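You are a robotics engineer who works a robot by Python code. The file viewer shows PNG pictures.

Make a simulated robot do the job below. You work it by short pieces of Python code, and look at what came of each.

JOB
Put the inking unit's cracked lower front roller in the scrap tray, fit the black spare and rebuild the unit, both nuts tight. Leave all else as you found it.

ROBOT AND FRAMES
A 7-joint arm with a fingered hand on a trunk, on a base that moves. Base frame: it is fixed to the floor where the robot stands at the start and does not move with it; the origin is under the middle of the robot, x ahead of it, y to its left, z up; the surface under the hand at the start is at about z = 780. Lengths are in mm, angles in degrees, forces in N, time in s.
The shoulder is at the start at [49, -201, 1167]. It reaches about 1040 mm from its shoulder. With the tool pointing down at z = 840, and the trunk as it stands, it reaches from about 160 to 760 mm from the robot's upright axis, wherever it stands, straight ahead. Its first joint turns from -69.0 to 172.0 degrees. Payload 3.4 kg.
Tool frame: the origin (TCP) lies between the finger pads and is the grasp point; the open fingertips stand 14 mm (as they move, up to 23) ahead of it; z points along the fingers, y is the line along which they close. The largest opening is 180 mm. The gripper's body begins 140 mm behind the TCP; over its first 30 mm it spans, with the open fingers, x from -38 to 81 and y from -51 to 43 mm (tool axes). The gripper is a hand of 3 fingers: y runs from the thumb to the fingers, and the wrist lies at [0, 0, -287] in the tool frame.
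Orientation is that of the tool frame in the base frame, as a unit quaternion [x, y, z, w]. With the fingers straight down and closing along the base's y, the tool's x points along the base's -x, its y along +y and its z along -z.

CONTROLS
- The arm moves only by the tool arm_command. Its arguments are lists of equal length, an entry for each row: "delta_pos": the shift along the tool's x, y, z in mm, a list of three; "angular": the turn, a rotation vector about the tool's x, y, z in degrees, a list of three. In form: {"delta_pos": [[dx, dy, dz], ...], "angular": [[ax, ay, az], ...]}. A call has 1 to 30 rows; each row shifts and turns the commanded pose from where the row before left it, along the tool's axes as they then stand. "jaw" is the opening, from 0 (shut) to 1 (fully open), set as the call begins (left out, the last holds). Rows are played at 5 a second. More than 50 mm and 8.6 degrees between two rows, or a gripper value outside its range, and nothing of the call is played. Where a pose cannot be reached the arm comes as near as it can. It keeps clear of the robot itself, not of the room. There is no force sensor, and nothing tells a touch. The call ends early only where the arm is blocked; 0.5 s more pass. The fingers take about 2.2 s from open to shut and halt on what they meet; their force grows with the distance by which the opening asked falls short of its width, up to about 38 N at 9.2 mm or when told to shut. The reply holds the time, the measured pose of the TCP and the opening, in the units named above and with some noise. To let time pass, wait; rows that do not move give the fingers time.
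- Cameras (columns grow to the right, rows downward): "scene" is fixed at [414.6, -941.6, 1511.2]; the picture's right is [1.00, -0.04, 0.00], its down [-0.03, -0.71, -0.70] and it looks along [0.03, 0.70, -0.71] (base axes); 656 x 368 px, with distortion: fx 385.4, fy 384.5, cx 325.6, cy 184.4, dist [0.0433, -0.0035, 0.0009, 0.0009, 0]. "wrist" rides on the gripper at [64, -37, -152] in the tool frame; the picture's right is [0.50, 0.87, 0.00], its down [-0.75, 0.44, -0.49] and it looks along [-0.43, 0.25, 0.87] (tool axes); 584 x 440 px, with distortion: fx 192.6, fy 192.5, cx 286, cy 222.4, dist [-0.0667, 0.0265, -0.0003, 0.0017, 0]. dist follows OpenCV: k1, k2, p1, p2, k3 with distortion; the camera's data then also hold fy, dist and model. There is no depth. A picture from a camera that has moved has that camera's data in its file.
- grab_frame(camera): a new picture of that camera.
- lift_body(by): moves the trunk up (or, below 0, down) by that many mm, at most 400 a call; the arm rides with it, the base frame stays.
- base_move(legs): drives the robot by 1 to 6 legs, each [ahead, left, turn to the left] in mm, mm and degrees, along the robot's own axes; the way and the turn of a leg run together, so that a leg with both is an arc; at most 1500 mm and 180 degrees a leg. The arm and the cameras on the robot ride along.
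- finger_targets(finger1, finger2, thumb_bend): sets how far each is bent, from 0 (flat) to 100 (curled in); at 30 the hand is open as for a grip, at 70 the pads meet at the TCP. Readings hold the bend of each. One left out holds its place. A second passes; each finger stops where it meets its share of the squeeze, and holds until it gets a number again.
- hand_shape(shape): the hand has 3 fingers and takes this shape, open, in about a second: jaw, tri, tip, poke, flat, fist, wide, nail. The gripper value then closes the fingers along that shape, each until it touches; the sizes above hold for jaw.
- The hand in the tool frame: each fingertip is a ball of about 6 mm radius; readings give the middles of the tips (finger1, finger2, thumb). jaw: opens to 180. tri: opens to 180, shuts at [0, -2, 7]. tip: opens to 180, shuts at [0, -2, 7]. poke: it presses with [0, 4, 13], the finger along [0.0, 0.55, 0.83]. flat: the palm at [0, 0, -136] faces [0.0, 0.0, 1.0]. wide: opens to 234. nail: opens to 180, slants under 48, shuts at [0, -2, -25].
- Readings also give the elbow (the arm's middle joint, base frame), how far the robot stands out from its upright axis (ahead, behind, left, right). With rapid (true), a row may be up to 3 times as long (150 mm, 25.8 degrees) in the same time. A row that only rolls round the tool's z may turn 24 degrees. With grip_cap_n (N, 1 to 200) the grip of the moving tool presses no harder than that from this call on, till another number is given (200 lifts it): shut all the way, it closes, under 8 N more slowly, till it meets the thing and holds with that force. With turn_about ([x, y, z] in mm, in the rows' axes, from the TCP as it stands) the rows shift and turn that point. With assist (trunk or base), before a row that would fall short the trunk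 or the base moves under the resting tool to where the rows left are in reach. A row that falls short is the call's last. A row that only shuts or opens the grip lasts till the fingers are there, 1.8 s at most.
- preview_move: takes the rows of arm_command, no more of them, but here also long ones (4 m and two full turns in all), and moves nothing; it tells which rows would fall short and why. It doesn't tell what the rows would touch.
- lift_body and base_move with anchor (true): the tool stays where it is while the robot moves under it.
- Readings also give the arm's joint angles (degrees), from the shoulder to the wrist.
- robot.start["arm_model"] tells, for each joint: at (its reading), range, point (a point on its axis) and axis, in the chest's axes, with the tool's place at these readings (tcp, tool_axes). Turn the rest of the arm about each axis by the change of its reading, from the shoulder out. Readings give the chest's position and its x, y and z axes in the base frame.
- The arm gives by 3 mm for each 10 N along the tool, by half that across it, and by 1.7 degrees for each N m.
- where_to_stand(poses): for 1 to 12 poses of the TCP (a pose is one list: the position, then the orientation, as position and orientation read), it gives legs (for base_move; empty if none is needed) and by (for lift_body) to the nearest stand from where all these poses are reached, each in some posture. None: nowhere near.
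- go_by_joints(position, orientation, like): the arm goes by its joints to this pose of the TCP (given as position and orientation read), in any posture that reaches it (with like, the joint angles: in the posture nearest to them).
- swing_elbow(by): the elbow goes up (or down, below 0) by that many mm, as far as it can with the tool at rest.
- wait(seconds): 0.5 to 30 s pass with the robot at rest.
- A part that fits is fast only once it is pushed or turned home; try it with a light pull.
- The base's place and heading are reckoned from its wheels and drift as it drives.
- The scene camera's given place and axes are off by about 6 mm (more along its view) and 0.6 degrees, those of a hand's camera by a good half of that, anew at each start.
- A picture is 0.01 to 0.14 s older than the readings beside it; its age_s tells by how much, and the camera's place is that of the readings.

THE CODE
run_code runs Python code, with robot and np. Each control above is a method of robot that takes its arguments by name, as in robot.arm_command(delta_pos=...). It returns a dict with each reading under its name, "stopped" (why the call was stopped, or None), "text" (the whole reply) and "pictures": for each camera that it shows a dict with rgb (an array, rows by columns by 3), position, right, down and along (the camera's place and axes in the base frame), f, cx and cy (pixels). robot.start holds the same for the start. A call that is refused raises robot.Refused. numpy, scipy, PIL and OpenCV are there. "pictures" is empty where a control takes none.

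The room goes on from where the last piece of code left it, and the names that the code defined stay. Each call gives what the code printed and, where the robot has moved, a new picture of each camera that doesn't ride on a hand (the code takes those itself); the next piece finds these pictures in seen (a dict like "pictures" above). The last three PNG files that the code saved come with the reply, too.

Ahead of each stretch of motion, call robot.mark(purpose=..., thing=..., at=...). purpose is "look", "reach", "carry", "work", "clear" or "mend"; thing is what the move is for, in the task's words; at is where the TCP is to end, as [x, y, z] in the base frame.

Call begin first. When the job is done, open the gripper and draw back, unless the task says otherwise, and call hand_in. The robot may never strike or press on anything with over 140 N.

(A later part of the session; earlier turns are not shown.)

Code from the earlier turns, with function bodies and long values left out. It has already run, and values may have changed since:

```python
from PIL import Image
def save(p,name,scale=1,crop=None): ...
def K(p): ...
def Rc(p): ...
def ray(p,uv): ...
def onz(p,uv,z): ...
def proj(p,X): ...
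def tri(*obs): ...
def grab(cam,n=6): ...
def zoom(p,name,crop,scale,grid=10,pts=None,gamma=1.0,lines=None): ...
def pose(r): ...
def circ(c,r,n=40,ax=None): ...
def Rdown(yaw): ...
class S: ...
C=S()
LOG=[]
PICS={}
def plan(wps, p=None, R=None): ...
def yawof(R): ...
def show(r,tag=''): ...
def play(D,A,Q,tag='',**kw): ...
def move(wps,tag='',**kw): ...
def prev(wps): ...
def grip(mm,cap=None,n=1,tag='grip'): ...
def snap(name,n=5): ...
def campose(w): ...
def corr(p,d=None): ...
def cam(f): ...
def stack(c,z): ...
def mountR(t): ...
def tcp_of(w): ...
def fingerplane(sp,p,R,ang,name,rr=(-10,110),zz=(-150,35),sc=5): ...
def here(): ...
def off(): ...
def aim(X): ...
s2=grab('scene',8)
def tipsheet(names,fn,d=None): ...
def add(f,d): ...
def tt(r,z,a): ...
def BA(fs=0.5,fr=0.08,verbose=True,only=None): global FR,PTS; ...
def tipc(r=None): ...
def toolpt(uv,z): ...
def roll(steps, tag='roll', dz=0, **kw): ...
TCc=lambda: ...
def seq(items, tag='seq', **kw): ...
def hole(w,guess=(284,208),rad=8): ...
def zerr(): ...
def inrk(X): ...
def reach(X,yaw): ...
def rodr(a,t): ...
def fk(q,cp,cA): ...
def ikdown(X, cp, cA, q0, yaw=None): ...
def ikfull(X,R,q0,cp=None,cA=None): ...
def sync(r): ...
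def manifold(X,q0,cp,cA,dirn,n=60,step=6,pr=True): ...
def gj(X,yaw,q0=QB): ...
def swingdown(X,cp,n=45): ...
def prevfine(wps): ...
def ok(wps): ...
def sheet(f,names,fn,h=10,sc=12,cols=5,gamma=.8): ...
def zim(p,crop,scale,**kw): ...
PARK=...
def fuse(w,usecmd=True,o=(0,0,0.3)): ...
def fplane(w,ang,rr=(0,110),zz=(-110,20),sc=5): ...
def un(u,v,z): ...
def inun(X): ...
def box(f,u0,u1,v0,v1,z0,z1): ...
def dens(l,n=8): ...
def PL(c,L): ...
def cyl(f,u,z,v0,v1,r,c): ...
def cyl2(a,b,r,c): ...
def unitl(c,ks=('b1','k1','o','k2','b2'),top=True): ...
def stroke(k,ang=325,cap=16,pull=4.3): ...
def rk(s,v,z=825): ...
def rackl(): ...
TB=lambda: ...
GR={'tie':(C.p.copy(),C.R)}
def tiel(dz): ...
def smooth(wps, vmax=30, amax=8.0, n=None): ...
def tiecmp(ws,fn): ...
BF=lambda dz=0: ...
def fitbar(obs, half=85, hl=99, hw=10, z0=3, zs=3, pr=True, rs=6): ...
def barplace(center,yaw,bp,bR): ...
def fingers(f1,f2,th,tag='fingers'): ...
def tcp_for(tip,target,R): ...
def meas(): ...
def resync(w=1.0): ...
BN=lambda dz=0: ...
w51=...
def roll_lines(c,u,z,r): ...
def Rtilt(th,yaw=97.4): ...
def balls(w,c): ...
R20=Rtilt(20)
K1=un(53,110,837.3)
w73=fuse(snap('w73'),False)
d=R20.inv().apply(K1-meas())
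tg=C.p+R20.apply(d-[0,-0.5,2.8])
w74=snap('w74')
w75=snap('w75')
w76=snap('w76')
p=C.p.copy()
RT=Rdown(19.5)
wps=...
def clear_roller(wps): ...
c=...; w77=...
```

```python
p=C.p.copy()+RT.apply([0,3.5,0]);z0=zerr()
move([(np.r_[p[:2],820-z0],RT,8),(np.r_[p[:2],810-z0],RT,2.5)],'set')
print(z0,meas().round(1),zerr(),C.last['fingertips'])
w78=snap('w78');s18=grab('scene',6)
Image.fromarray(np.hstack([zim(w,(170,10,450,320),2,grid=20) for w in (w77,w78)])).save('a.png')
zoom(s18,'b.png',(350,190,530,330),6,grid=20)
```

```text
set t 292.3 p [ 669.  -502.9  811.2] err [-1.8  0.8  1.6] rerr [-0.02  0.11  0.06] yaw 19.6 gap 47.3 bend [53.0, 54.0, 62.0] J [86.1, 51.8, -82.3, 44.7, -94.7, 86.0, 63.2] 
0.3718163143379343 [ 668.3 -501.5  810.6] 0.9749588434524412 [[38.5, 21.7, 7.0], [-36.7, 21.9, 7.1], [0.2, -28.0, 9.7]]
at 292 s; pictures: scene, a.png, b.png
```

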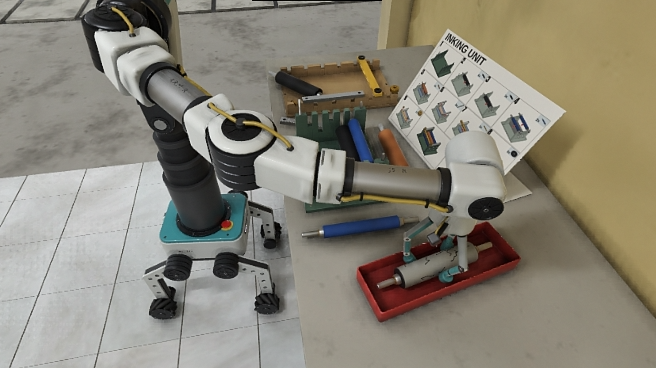

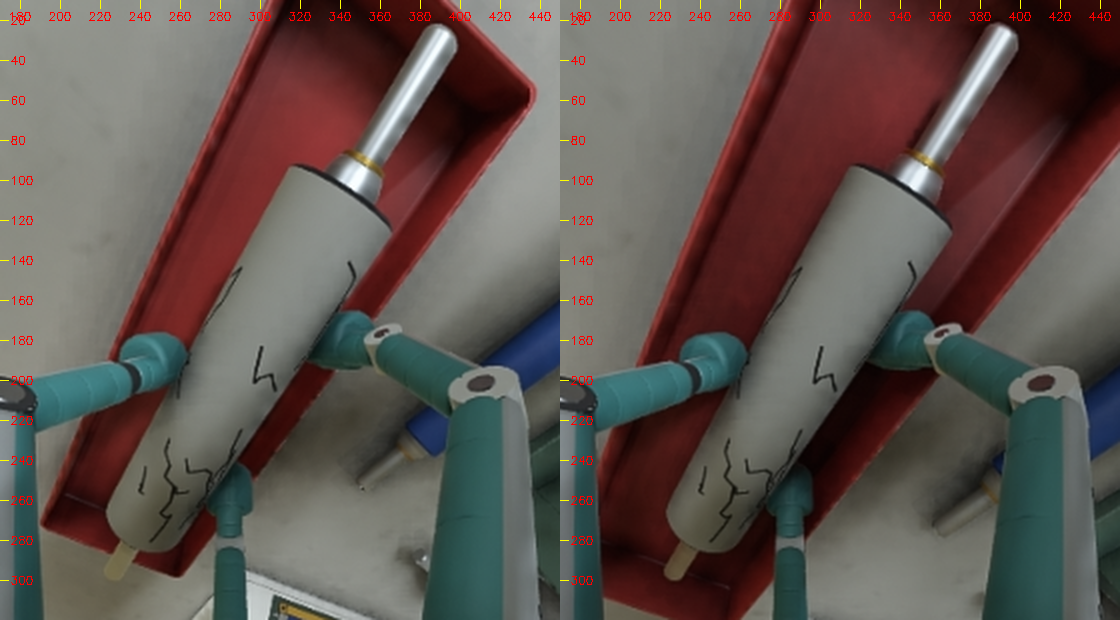

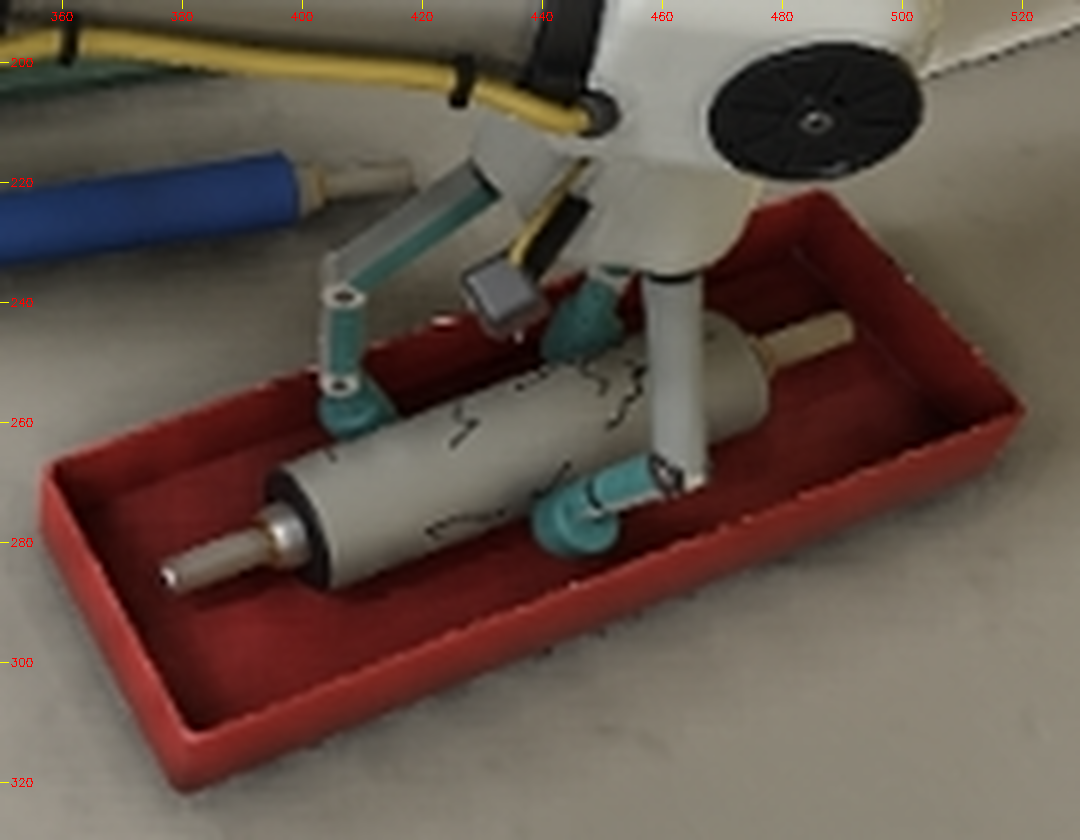

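```python
p=C.p.copy()
move([(p+[0,0,-1.5],RT,2)],'set');print(zerr())
robot.mark(purpose='clear',thing='cracked lower front roller',at=list(map(float,p+[0,0,60])))
fingers(48,48,59.5)
for k in ['w36','w37','w38','w39','w40','w41','w42','w43','w44']:
    r=PICS[k]['read'];print(k,r['shape'],r['bend'],r['fingertips'],r['position'],r['finger_gap'])
print([k for k in PICS if k.startswith('s')])
```

```text
set t 292.8 p [ 669.2 -503.2  811. ] err [-1.6  0.5  2.9] rerr [-0.02  0.11  0.06] yaw 19.6 gap 47.3 bend [53.0, 54.0, 62.0] J [86.0, 51.6, -82.3, 44.3, -94.7, 85.9, 62.9] 
2.21104101907747
fingers t 294.4 p [ 669.6 -503.5  807.8] err [-1.2  0.2 -0.3] rerr [-0.11 -0.02  0.06] yaw 19.6 gap 62.1 bend [48.0, 48.0, 59.0] J [85.8, 51.6, -82.3, 44.2, -94.7, 85.6, 62.9] 
   tips [[48.6, 27.8, 6.5], [-48.9, 27.7, 6.8], [-0.4, -32.3, 8.1]]
w36 jaw [66.0, 67.0, 66.0] [[12.7, 7.1, 6.6], [-13.1, 6.8, 7.8], [-0.2, -14.3, 7.2]] [440.6, 317.9, 853.6] 16.0
w37 fingers [41.0, 41.0, 76.0] [[61.3, 36.3, 6.2], [-61.8, 35.7, 7.1], [0.3, 8.6, 0.5]] [444.5, 29.9, 848.8] 52.8
w38 fingers [41.0, 41.0, 76.0] [[62.9, 36.1, 6.4], [-61.8, 35.7, 7.1], [0.3, 8.6, 0.5]] [449.3, 29.3, 806.3] 53.9
w39 fingers [41.0, 39.0, 76.0] [[62.7, 35.7, 8.3], [-63.9, 41.6, 6.8], [0.3, 8.6, 0.5]] [445.1, 58.1, 798.8] 53.0
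w40 fingers [41.0, 39.0, 76.0] [[62.7, 35.7, 8.3], [-63.9, 41.6, 6.8], [0.3, 8.6, 0.5]] [510.0, 56.1, 797.4] 53.0
w41 fingers [41.0, 39.0, 76.0] [[59.2, 41.8, 6.4], [-63.9, 41.6, 6.8], [0.3, 8.6, 0.5]] [458.9, 45.7, 797.6] 53.5
w42 fingers [41.0, 39.0, 76.0] [[61.5, 35.6, 8.3], [-63.9, 41.6, 6.8], [0.3, 8.6, 0.5]] [296.5, 11.2, 796.9] 53.0
w43 fingers [39.0, 39.0, 76.0] [[66.2, 35.9, 4.9], [-63.9, 41.6, 6.8], [0.3, 8.6, 0.5]] [292.7, 85.2, 796.3] 57.3
w44 fingers [55.0, 55.0, 61.0] [[35.2, 19.5, 7.5], [-33.8, 20.1, 6.8], [0.5, -26.5, 8.0]] [500.7, -277.4, 932.9] 43.7
['s']
at 294 s; pictures: scene
```

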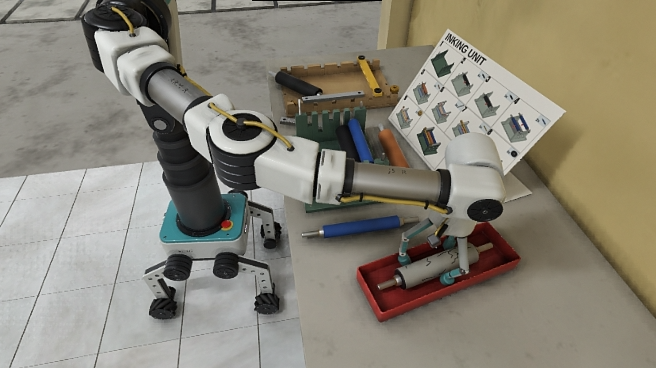

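```python
for t in LOG:
    if 'shape: nail' in t[4] or 'shape: tip' in t[4] or 'shape: tri' in t[4]:
        print(t[0],t[1],[l for l in t[4].split('\n') if l.split(':')[0] in('shape','bend','fingertips','finger_gap','position')])
nn=[k for k,v in PICS.items() if 'read' in v and v['read']['shape']=='nail'];print(nn)
if nn:
    Image.fromarray(np.hstack([zim(PICS[k],(60,60,520,440),2,grid=40) for k in nn[:2]])).save('a.png')
zoom(s2,'b.png',(260,60,400,200),7,grid=20)
c=cam(w51);zoom(c,'c.png',(120,0,460,220),3,grid=20)
```

```text
toF 73.8 ['position: [383.1, -70.4, 985.2]', 'finger_gap: 86.5', 'shape: nail', 'bend: [51.0, 49.0, 52.0]', 'fingertips: [[42.3, 25.5, 7.5], [-45.9, 26.4, 6.8], [0.1, -47.5, 7.8]]']
['w14']
at 294 s; pictures: a.png, b.png, c.png
```

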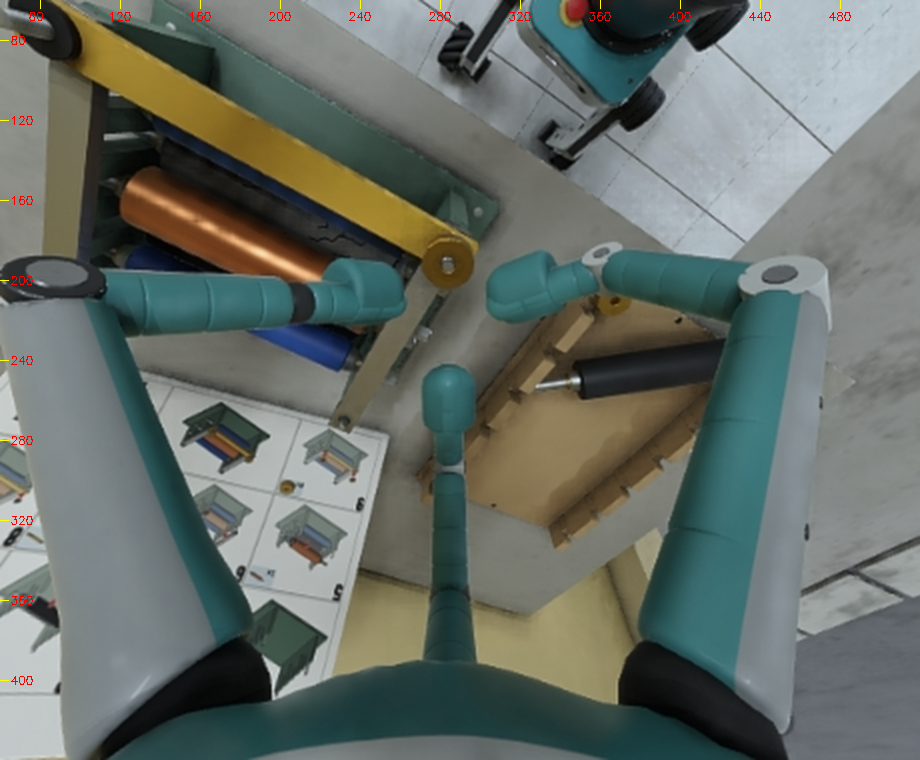

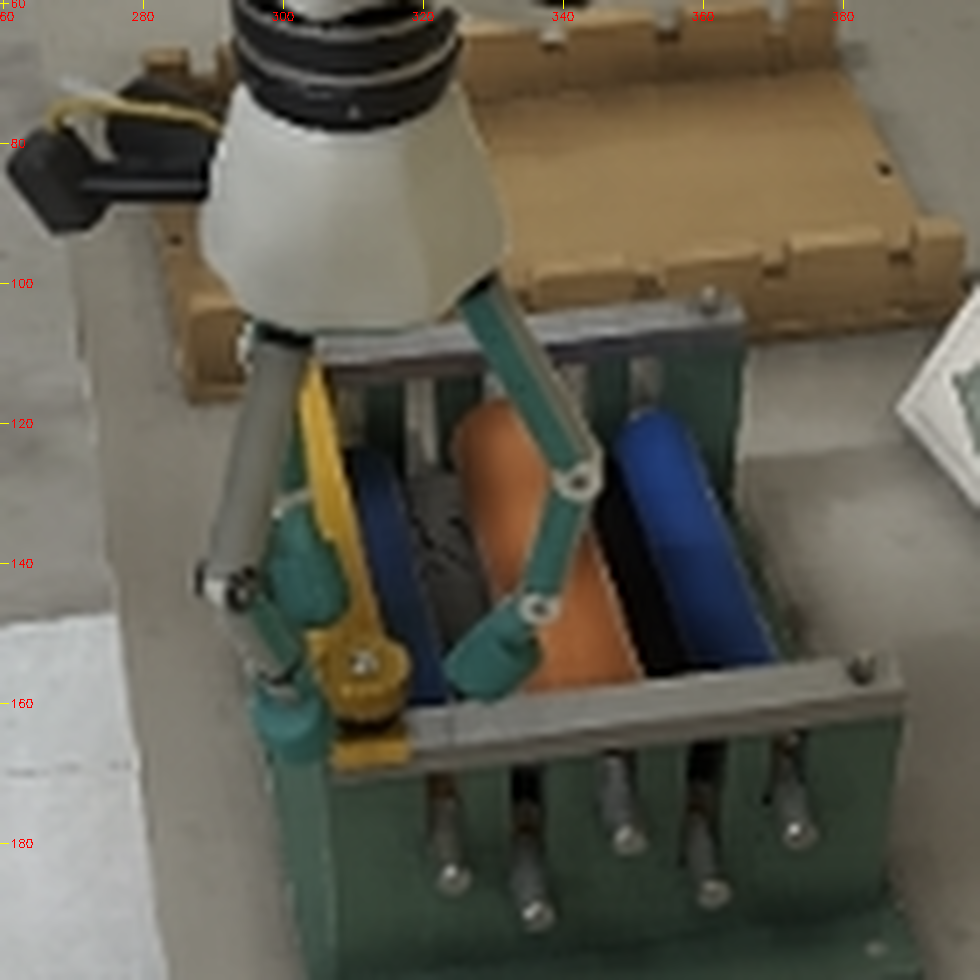

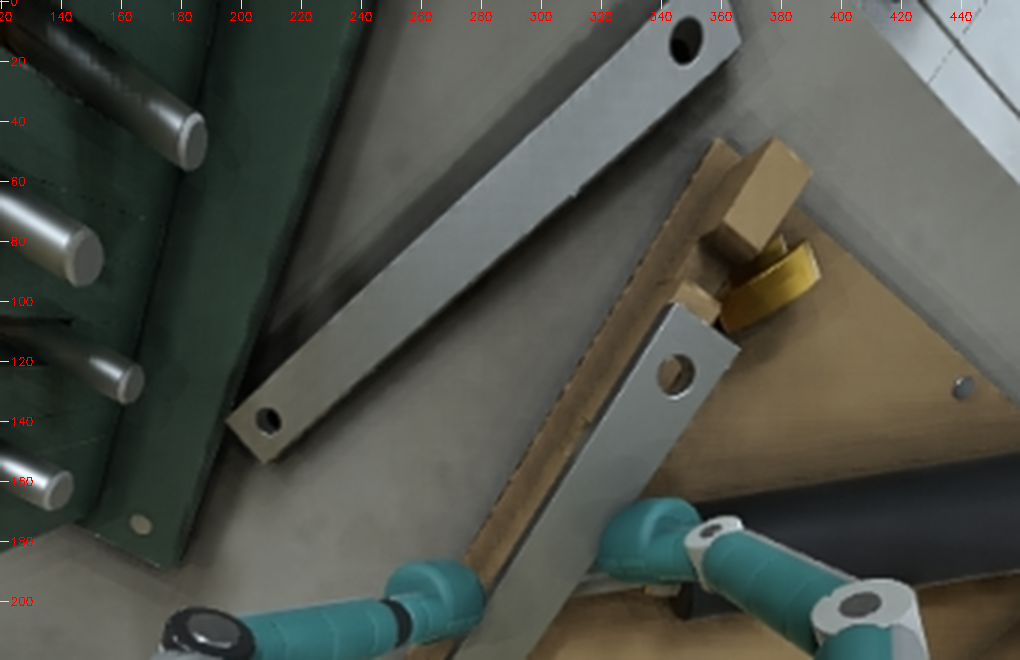

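```python
c=cam(w51)
for z in(790,791.5,793):
    a=onz(c,(348,13),z);b=onz(c,(208.7,139.5),z);print(z,inun(a).round(1),inun(b).round(1),np.linalg.norm(a-b).round(1),inun((a+b)/2).round(1),np.degrees(np.arctan2(*(b-a)[1::-1])).round(1))
BFc=(a+b)/2;BFyaw=np.degrees(np.arctan2(*(b-a)[1::-1]))+180
RB=Rdown(BFyaw)
tgB=BFc-RB.apply([0,-6.5,0])
robot.mark(purpose='mend',thing='fallen far grey bar',at=list(map(float,np.r_[tgB[:2],797])))
p=C.p.copy()
move([(p+[0,0,45],RT,15)],'up')
wps=smooth([(np.array([655,-440,930.]),Rdown(35)),(un(140,60,970),Rdown(100)),(un(100,270,965),Rdown(150)),(np.r_[tgB[:2]+[6,3],915],RB),(np.r_[tgB[:2]+[2,0],840],RB)],vmax=42)
if ok(wps):
    move(wps,'to bar',jaw=0.25,grip_cap_n=24)
    w79=fuse(snap('w79'),False);c=cam(w79)
    print(inun(meas()).round(1),off().round(1),C.last['fingertips'])
    zoom(c,'a.png',(140,20,480,340),3,grid=20)
```

```text
790 [-38.5 343.3 790. ] [118.9 276.1 790. ] 171.2 [ 40.2 309.7 790. ] -15.7
791.5 [-37.9 343.2 791.5] [118.5 276.5 791.5] 170.1 [ 40.3 309.9 791.5] -15.7
793 [-37.3 343.2 793. ] [118.1 276.9 793. ] 168.9 [ 40.4 310.  793. ] -15.7
up t 295.5 p [ 668.2 -502.6  851.6] err [-2.6  1.1 -1.5] rerr [ 0.02 -0.11  0.06] yaw 19.6 gap 61.6 bend [48.0, 48.0, 59.0] J [89.8, 52.4, -81.9, 45.6, -95.4, 89.9, 63.5] 
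24 every row is in reach

to bar t 301.7 p [408.7  16.2 839.3] err [-4.9 -2.  -0.7] rerr [-0.02 -0.11  0.31] yaw 164.6 gap 44.5 bend [60.0, 60.0, 60.0] J [87.8, 25.5, -87.5, 110.4, -97.0, 91.7, 10.2] 
[ 34.7 303.  839.6] [-5.2 -0.9 -0.2] [[25.0, 13.8, 7.3], [-25.2, 15.0, 7.7], [0.6, -29.1, 7.3]]
at 302 s; pictures: scene, a.png
```

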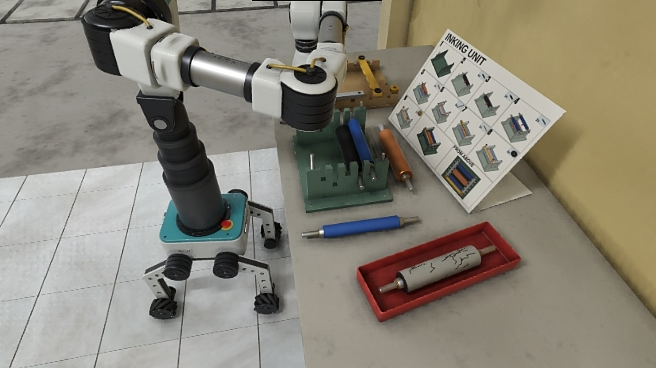

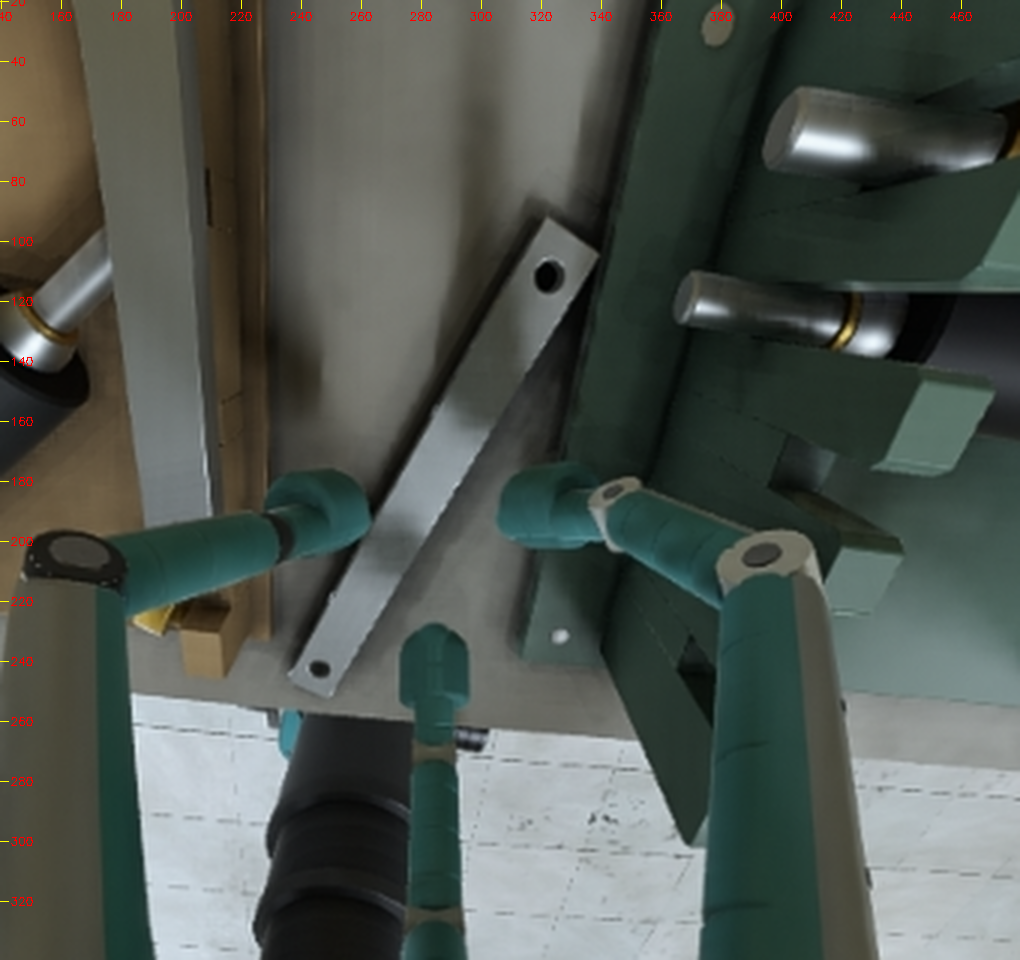

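```python
c=cam(w79)
a=onz(c,(322.3,111.3),791.5);b=onz(c,(246,242.3),791.5);print(inun(a).round(1),inun(b).round(1),np.linalg.norm(a-b).round(1))
BFc=(a+b)/2;pm=meas()
d=RB.inv().apply(BFc-pm);print(d.round(1),np.degrees(np.arctan2(*(b-a)[1::-1])))
tg=C.p+RB.apply([d[0],d[1]+7,0])
move([(np.r_[tg[:2],812],RB,10),(np.r_[tg[:2],803],RB,3)],'down')
z0=zerr();print(RB.inv().apply(BFc-meas()).round(1),z0)
for z in (800,797.5,795,793):
    move([(np.r_[tg[:2],z],RB,1.5)],'down');e=zerr();print(z,round(e,1),meas().round(1),C.last['fingertips'])
    if e>z0+1.3: break
w80=snap('w80');zoom(w80,'a.png',(200,80,400,300),5,grid=20)
```

```text
[116.3 277.2 791.5] [-40.2 343.8 791.5] 170.1
[ 0.2 -8.2 48.1] 164.36027731406776
down t 303.2 p [409.4  18.2 802.1] err [-4.7 -1.1 -0.9] rerr [-0.02 -0.11  0.31] yaw 164.6 gap 44.5 bend [60.0, 60.0, 60.0] J [84.9, 25.1, -89.7, 109.3, -100.7, 89.3, 9.7] 
[-0.5 -6.2 10.6] -0.8517389698174611
down t 304.0 p [409.5  20.6 799.5] err [-4.6  1.3 -0.5] rerr [-0.02 -0.11  0.31] yaw 164.6 gap 44.5 bend [60.0, 60.0, 60.0] J [84.7, 25.0, -89.8, 109.2, -100.9, 89.2, 9.7] 
800 -0.2 [410.1  20.3 799.8] [[25.0, 13.8, 7.3], [-25.2, 15.0, 7.7], [0.6, -29.1, 7.3]]
down t 304.7 p [410.9  18.9 798.5] err [-3.2 -0.4  1. ] rerr [-0.02 -0.11  0.31] yaw 164.6 gap 44.5 bend [60.0, 60.0, 60.0] J [84.5, 25.1, -90.0, 109.1, -101.1, 89.0, 9.6] 
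797.5 0.9 [410.5  18.8 798.4] [[25.0, 13.8, 7.3], [-25.2, 15.0, 7.7], [0.6, -29.1, 7.3]]
at 305 s; pictures: scene, a.png
```

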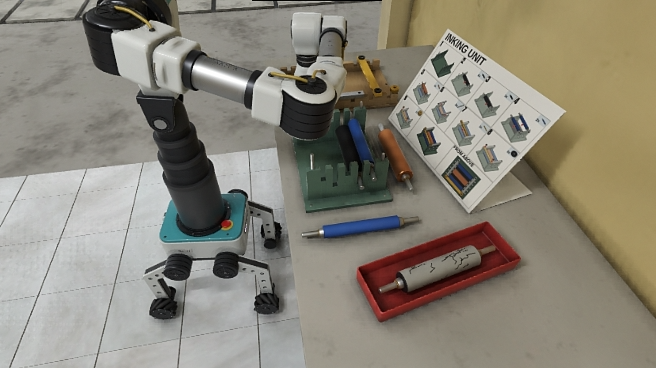

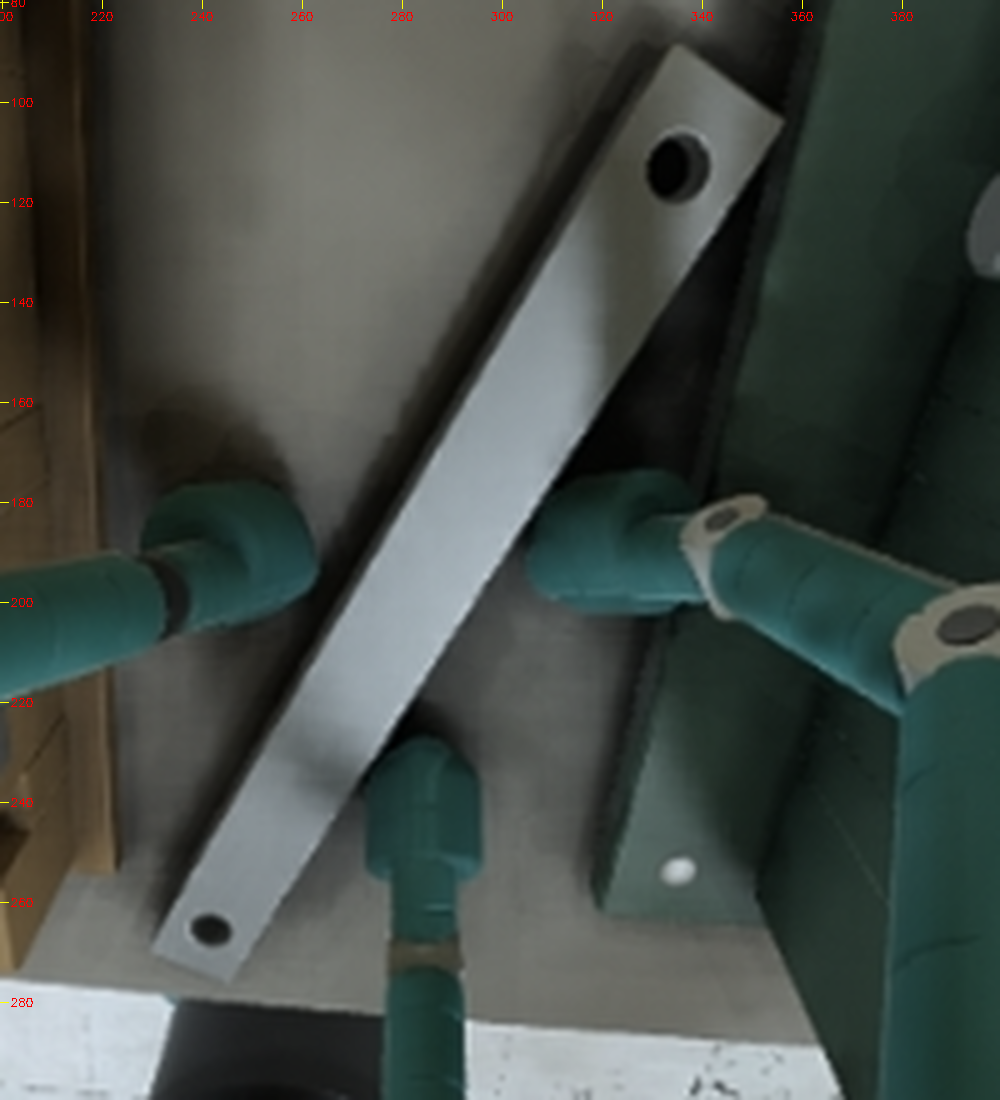

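```python
fingers(62,62,80)
print(meas().round(1),off().round(1))
w81=snap('w81')
p=C.p.copy()
move([(p+[0,0,12],RB,3)],'lift');print(meas().round(1),off().round(1),C.last['fingertips'])
w82=snap('w82')
Image.fromarray(np.hstack([zim(w,(215,75,375,290),4,grid=20) for w in (w80,w81,w82)])).save('a.png')
```

```text
fingers t 305.9 p [410.7  18.6 798.1] err [-3.4 -0.7  0.6] rerr [-0.02 -0.11  0.42] yaw 164.7 gap 19.0 bend [61.0, 61.0, 65.0] J [84.5, 25.1, -90.0, 109.1, -101.1, 89.0, 9.4] 
   tips [[21.8, 14.9, 7.8], [-20.6, 17.1, 8.7], [0.9, -10.3, 3.4]]
[410.9  18.7 797.7] [-3.  -0.5 -0.2]
lift t 307.1 p [411.   18.7 809.6] err [-3.1 -0.6  0.1] rerr [-0.02 -0.11  0.31] yaw 164.6 gap 19.0 bend [61.0, 61.0, 65.0] J [85.4, 25.1, -89.2, 109.4, -100.1, 89.8, 9.7] 
[411.   19.2 809.4] [-3.   0.4 -0.3] [[22.3, 13.3, 7.9], [-20.3, 15.7, 7.7], [0.1, -12.0, 4.1]]
at 307 s; pictures: scene, a.png
```

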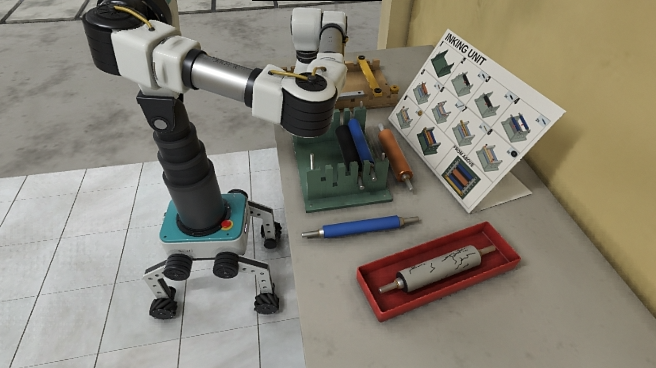

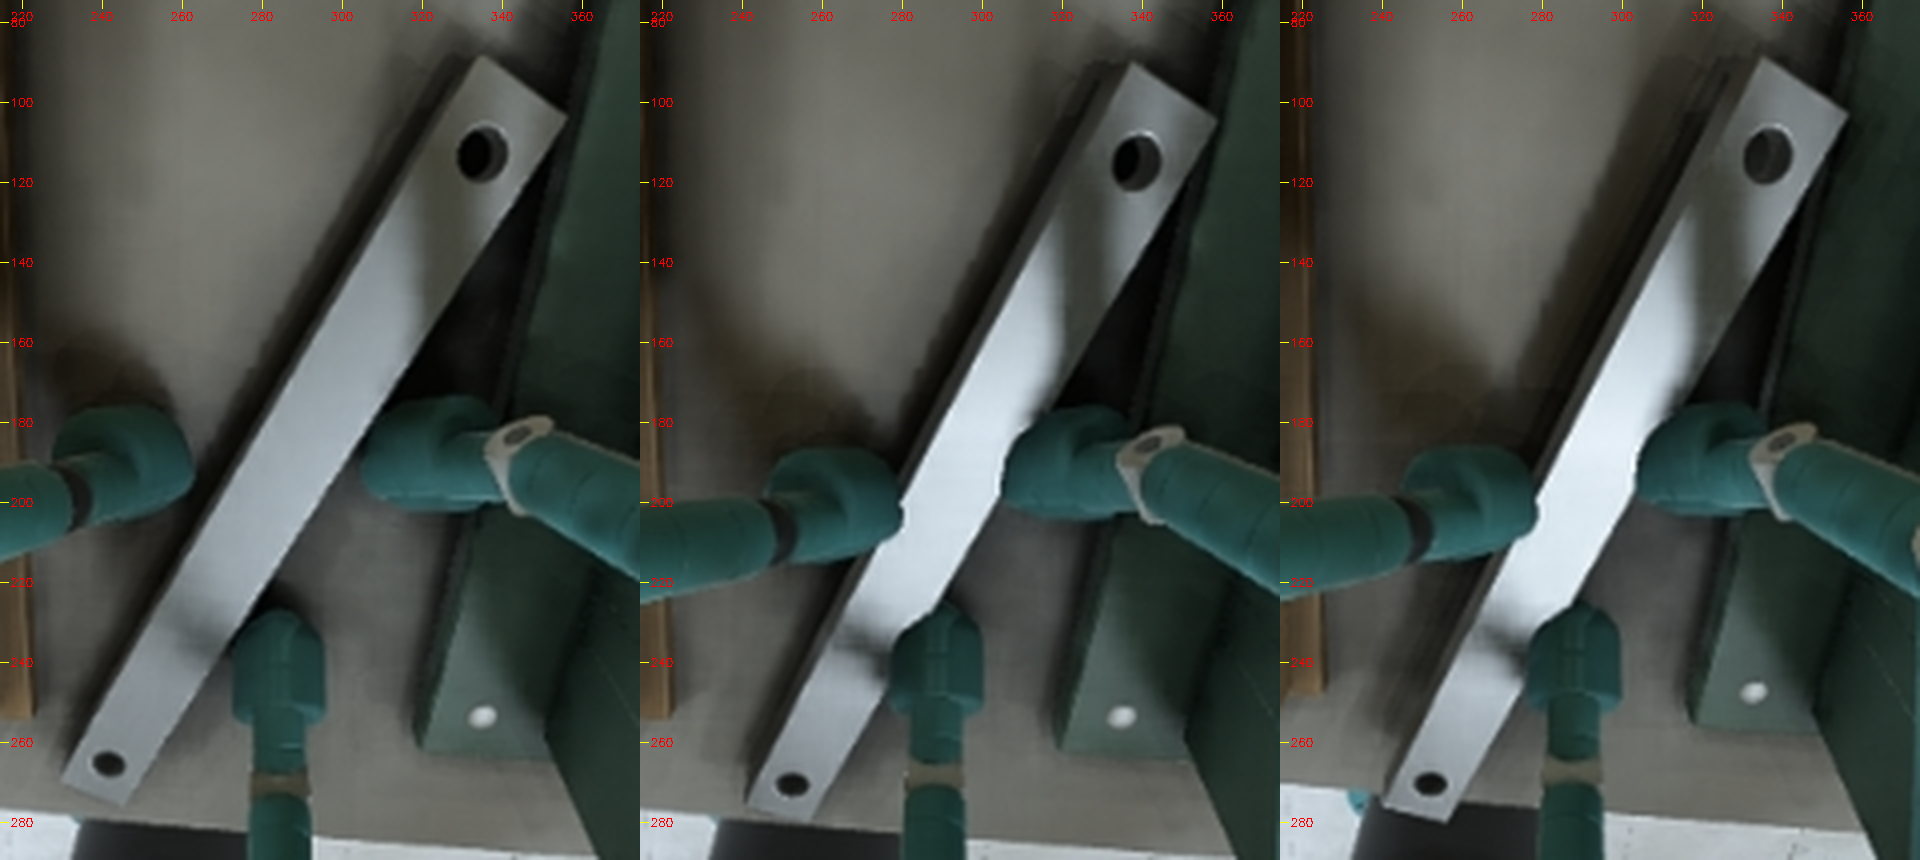

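```python
bp,bR=fitbar(dict(hp=(336.5,113.3),hm=(252.2,270.3),pm=(335.3,88.7),pp=(356.3,103.4),mm=(240.7,275.8),mp=(256,280)),hl=98,z0=6,rs=30)
r=robot.wait(seconds=1.5);show(r,'wait');print(r['fingertips'])
w83=snap('w83')
Image.fromarray(np.hstack([zim(w,(230,75,370,290),5,grid=20,gamma=.8) for w in (w82,w83)])).save('a.png')
```

```text
pos [1.3 2.  7.9] rot [ 6.74 -2.9  -3.14] sd [0.47 0.25 1.06 2.91 0.97 0.28] res [[0.0, 0.1], [0.2, -0.1], [-0.2, -0.2], [0.1, -0.3], [-1.0, 0.2], [0.4, 0.2]] holes [[86.0, -2.9, 11.9], [-83.5, 6.9, 3.9]]
wait t 308.6 p [410.1  18.8 809.2] err [-4.  -0.5 -0.3] rerr [-0.02 -0.11  0.31] yaw 164.6 gap 19.0 bend [61.0, 61.0, 65.0] J [85.4, 25.1, -89.2, 109.3, -100.0, 89.8, 9.6] 
[[22.3, 13.3, 7.9], [-20.3, 15.7, 7.7], [0.1, -12.0, 4.1]]
at 309 s; pictures: scene, a.png
```

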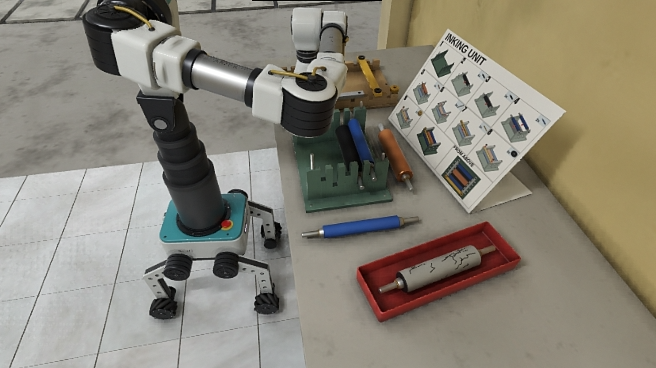

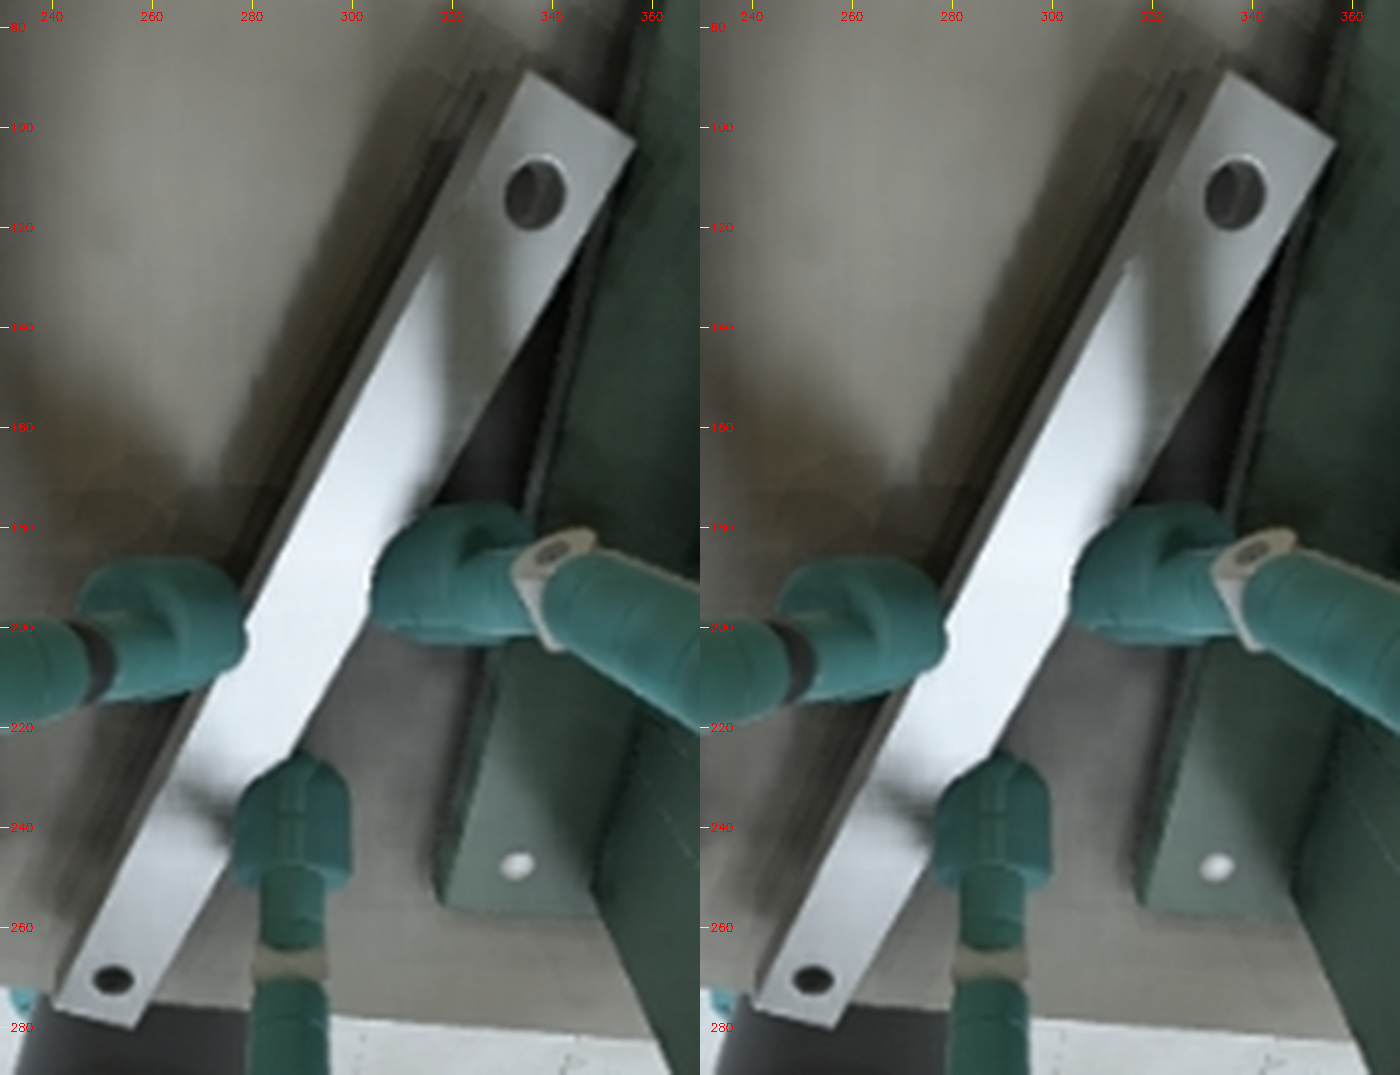

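```python
tp,Rt=barplace(rk(146,220,850),187.73,bp,bR);print(tp,yawof(Rt))
robot.mark(purpose='carry',thing='far grey bar',at=list(map(float,np.r_[tp[:2],843])))
p=C.p.copy();cmd=tp+[3,0,0]
wps=smooth([(np.r_[p[:2],862],C.R),(np.r_[p[:2]+[6,25],874],Rdown(168)),(np.r_[cmd[:2]+[-6,-40],872],Rt),(np.r_[cmd[:2],860],Rt)],n=30)
print(max(np.linalg.norm(np.diff([w[0] for w in wps],axis=0),axis=1)))
if ok(wps):
    move(wps,'carry');print(C.last['fingertips'],inrk(meas()).round(1))
    w84=fuse(snap('w84'),False);c=cam(w84)
    zoom(c,'a.png',(180,50,440,340),4,grid=20,lines=PL(c,rackl()))
```

```text
[455.0111157  324.01094443 850.        ] -175.4087407757604
19.470029803157566
30 every row is in reach

carry t 315.8 p [452.5 322.8 860.2] err [-5.5 -1.2  0.2] rerr [-0.    0.11  0.45] yaw -175.0 gap 19.0 bend [61.0, 62.0, 65.0] J [91.9, -21.6, -87.8, 54.0, -94.9, 90.9, -19.4] 
[[22.3, 13.3, 7.9], [-20.3, 15.7, 7.7], [0.1, -12.0, 4.1]] [143.  222.  860.8]
at 316 s; pictures: scene, a.png
```

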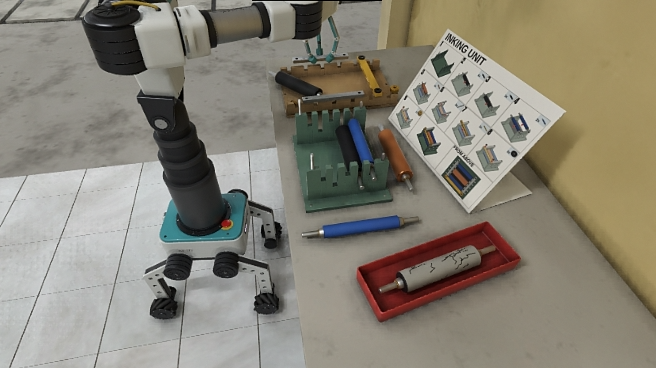

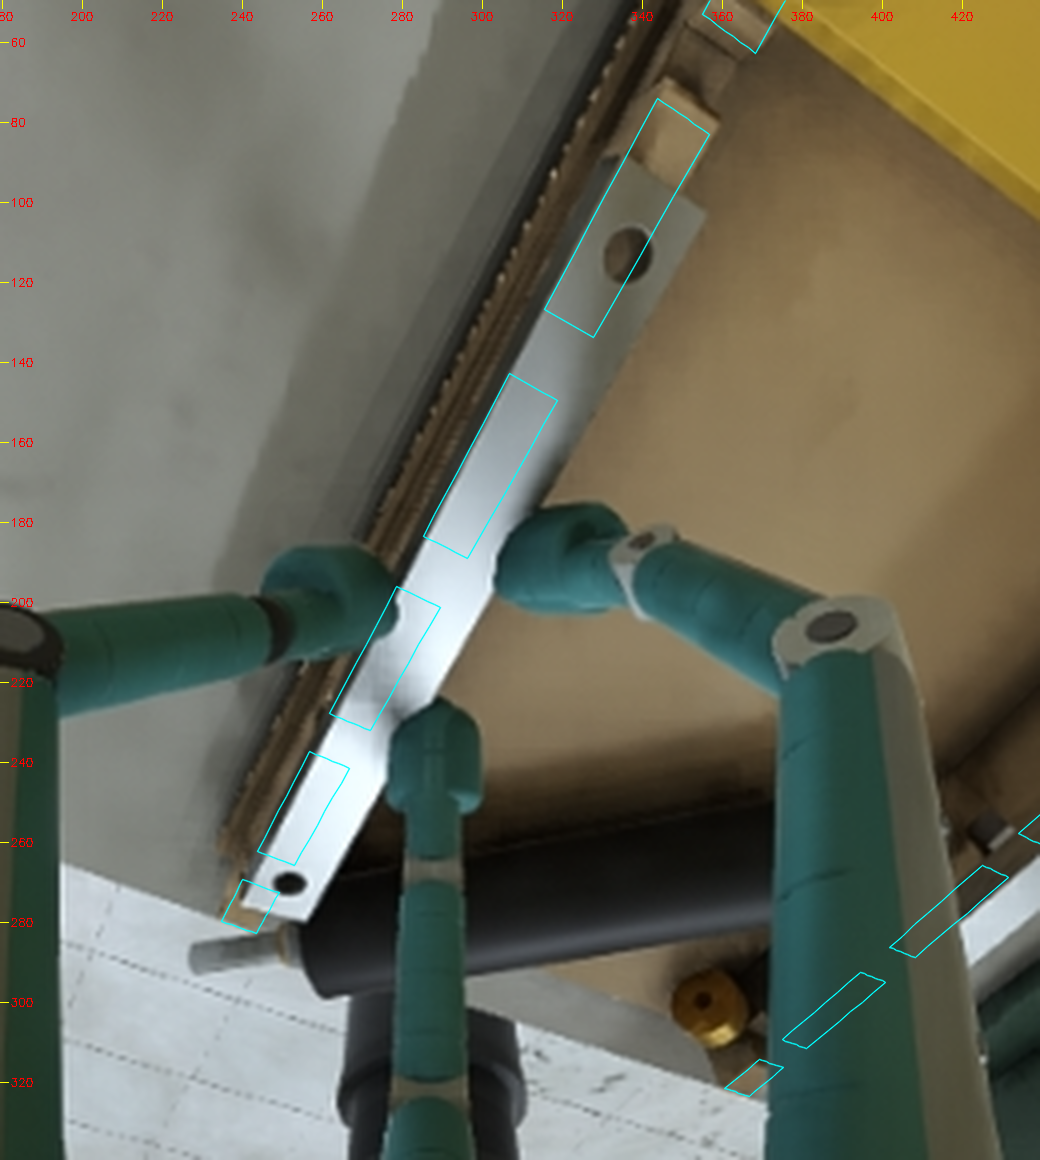

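```python
p=C.p.copy()
move([(np.r_[p[:2],850],C.R,5),(np.r_[p[:2],842.5],C.R,1.5)],'set');print(zerr(),C.last['fingertips'],inrk(meas()).round(1))
w85=snap('w85')
Image.fromarray(np.hstack([zim(w,(220,60,380,290),4,grid=20,gamma=.8) for w in (w84,w85)])).save('a.png')
```

```text
set t 317.5 p [454.1 324.  843.2] err [-3.9 -0.   0.7] rerr [-0.    0.11  0.45] yaw -175.0 gap 18.9 bend [61.0, 62.0, 65.0] J [90.5, -21.8, -88.9, 53.5, -95.6, 89.6, -19.7] 
0.8937396961955528 [[22.3, 13.3, 7.9], [-20.3, 15.7, 7.7], [0.1, -12.0, 4.1]] [143.4 222.7 843.4]
at 317 s; pictures: scene, a.png
```

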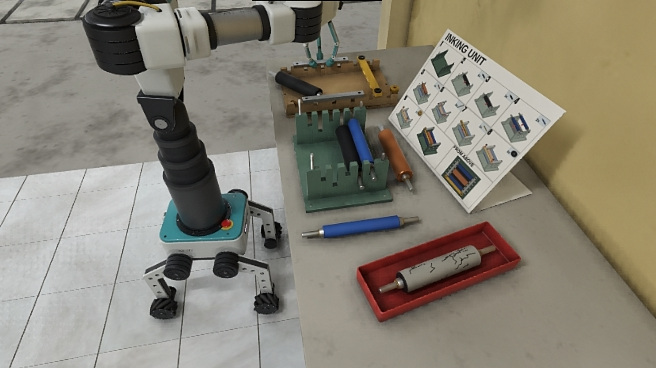

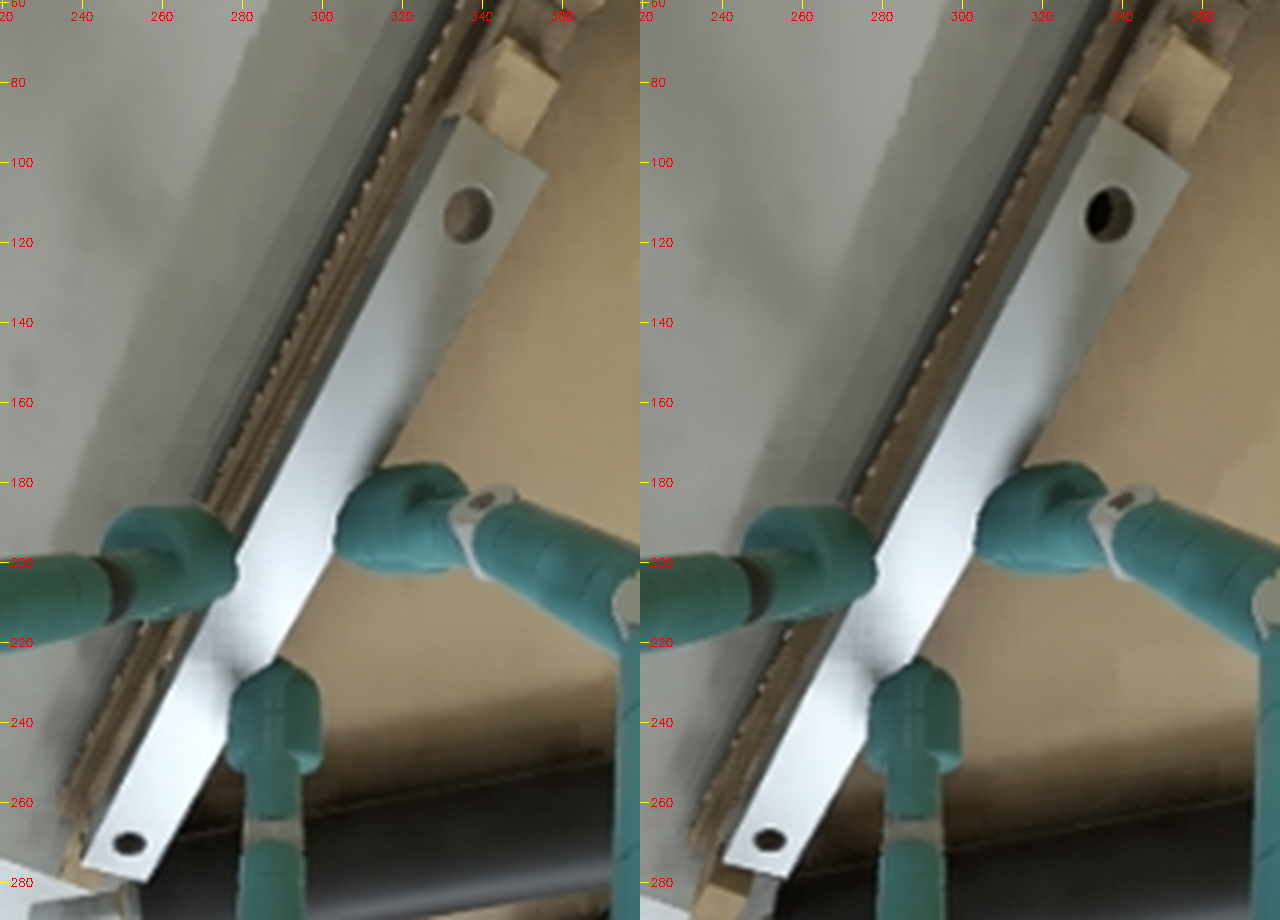

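```python
p=C.p.copy()
move([(np.r_[p[:2],840.5],C.R,1.5)],'set');print(zerr(),C.last['fingertips'],inrk(meas()).round(1))
w86=snap('w86')
robot.mark(purpose='clear',thing='far grey bar',at=list(map(float,p+[0,0,30])))
fingers(44,44,58)
w87=fuse(snap('w87'),False);PARK['barF']=(C.p.copy(),yawof(C.R),meas())
Image.fromarray(np.hstack([zim(w,(220,60,380,290),4,grid=20,gamma=.8) for w in (w86,w87)])).save('a.png')
c=cam(w87);e1,e2=rk(139,27,808.5),rk(-42,233,808.5)
zoom(c,'b.png',(180,200,500,360),4,grid=20,lines=PL(c,[[e1,e2]]))
```

```text
set t 318.1 p [454.4 324.1 842.9] err [-3.6  0.1  2.4] rerr [-0.    0.11  0.45] yaw -175.0 gap 18.9 bend [61.0, 62.0, 65.0] J [90.4, -21.9, -88.9, 53.2, -95.6, 89.6, -19.9] 
2.5454460799596745 [[22.3, 13.3, 7.9], [-20.3, 15.7, 7.7], [0.1, -12.0, 4.1]] [143.8 222.8 843. ]
fingers t 319.2 p [454.2 325.  842.5] err [-3.8  1.   2. ] rerr [-0.    0.11  0.45] yaw -175.0 gap 72.7 bend [44.0, 44.0, 57.0] J [90.4, -21.9, -89.0, 53.1, -95.6, 89.5, -20.0] 
   tips [[55.8, 32.3, 7.2], [-56.3, 33.0, 7.5], [0.1, -34.8, 6.9]]
at 319 s; pictures: scene, a.png, b.png
```

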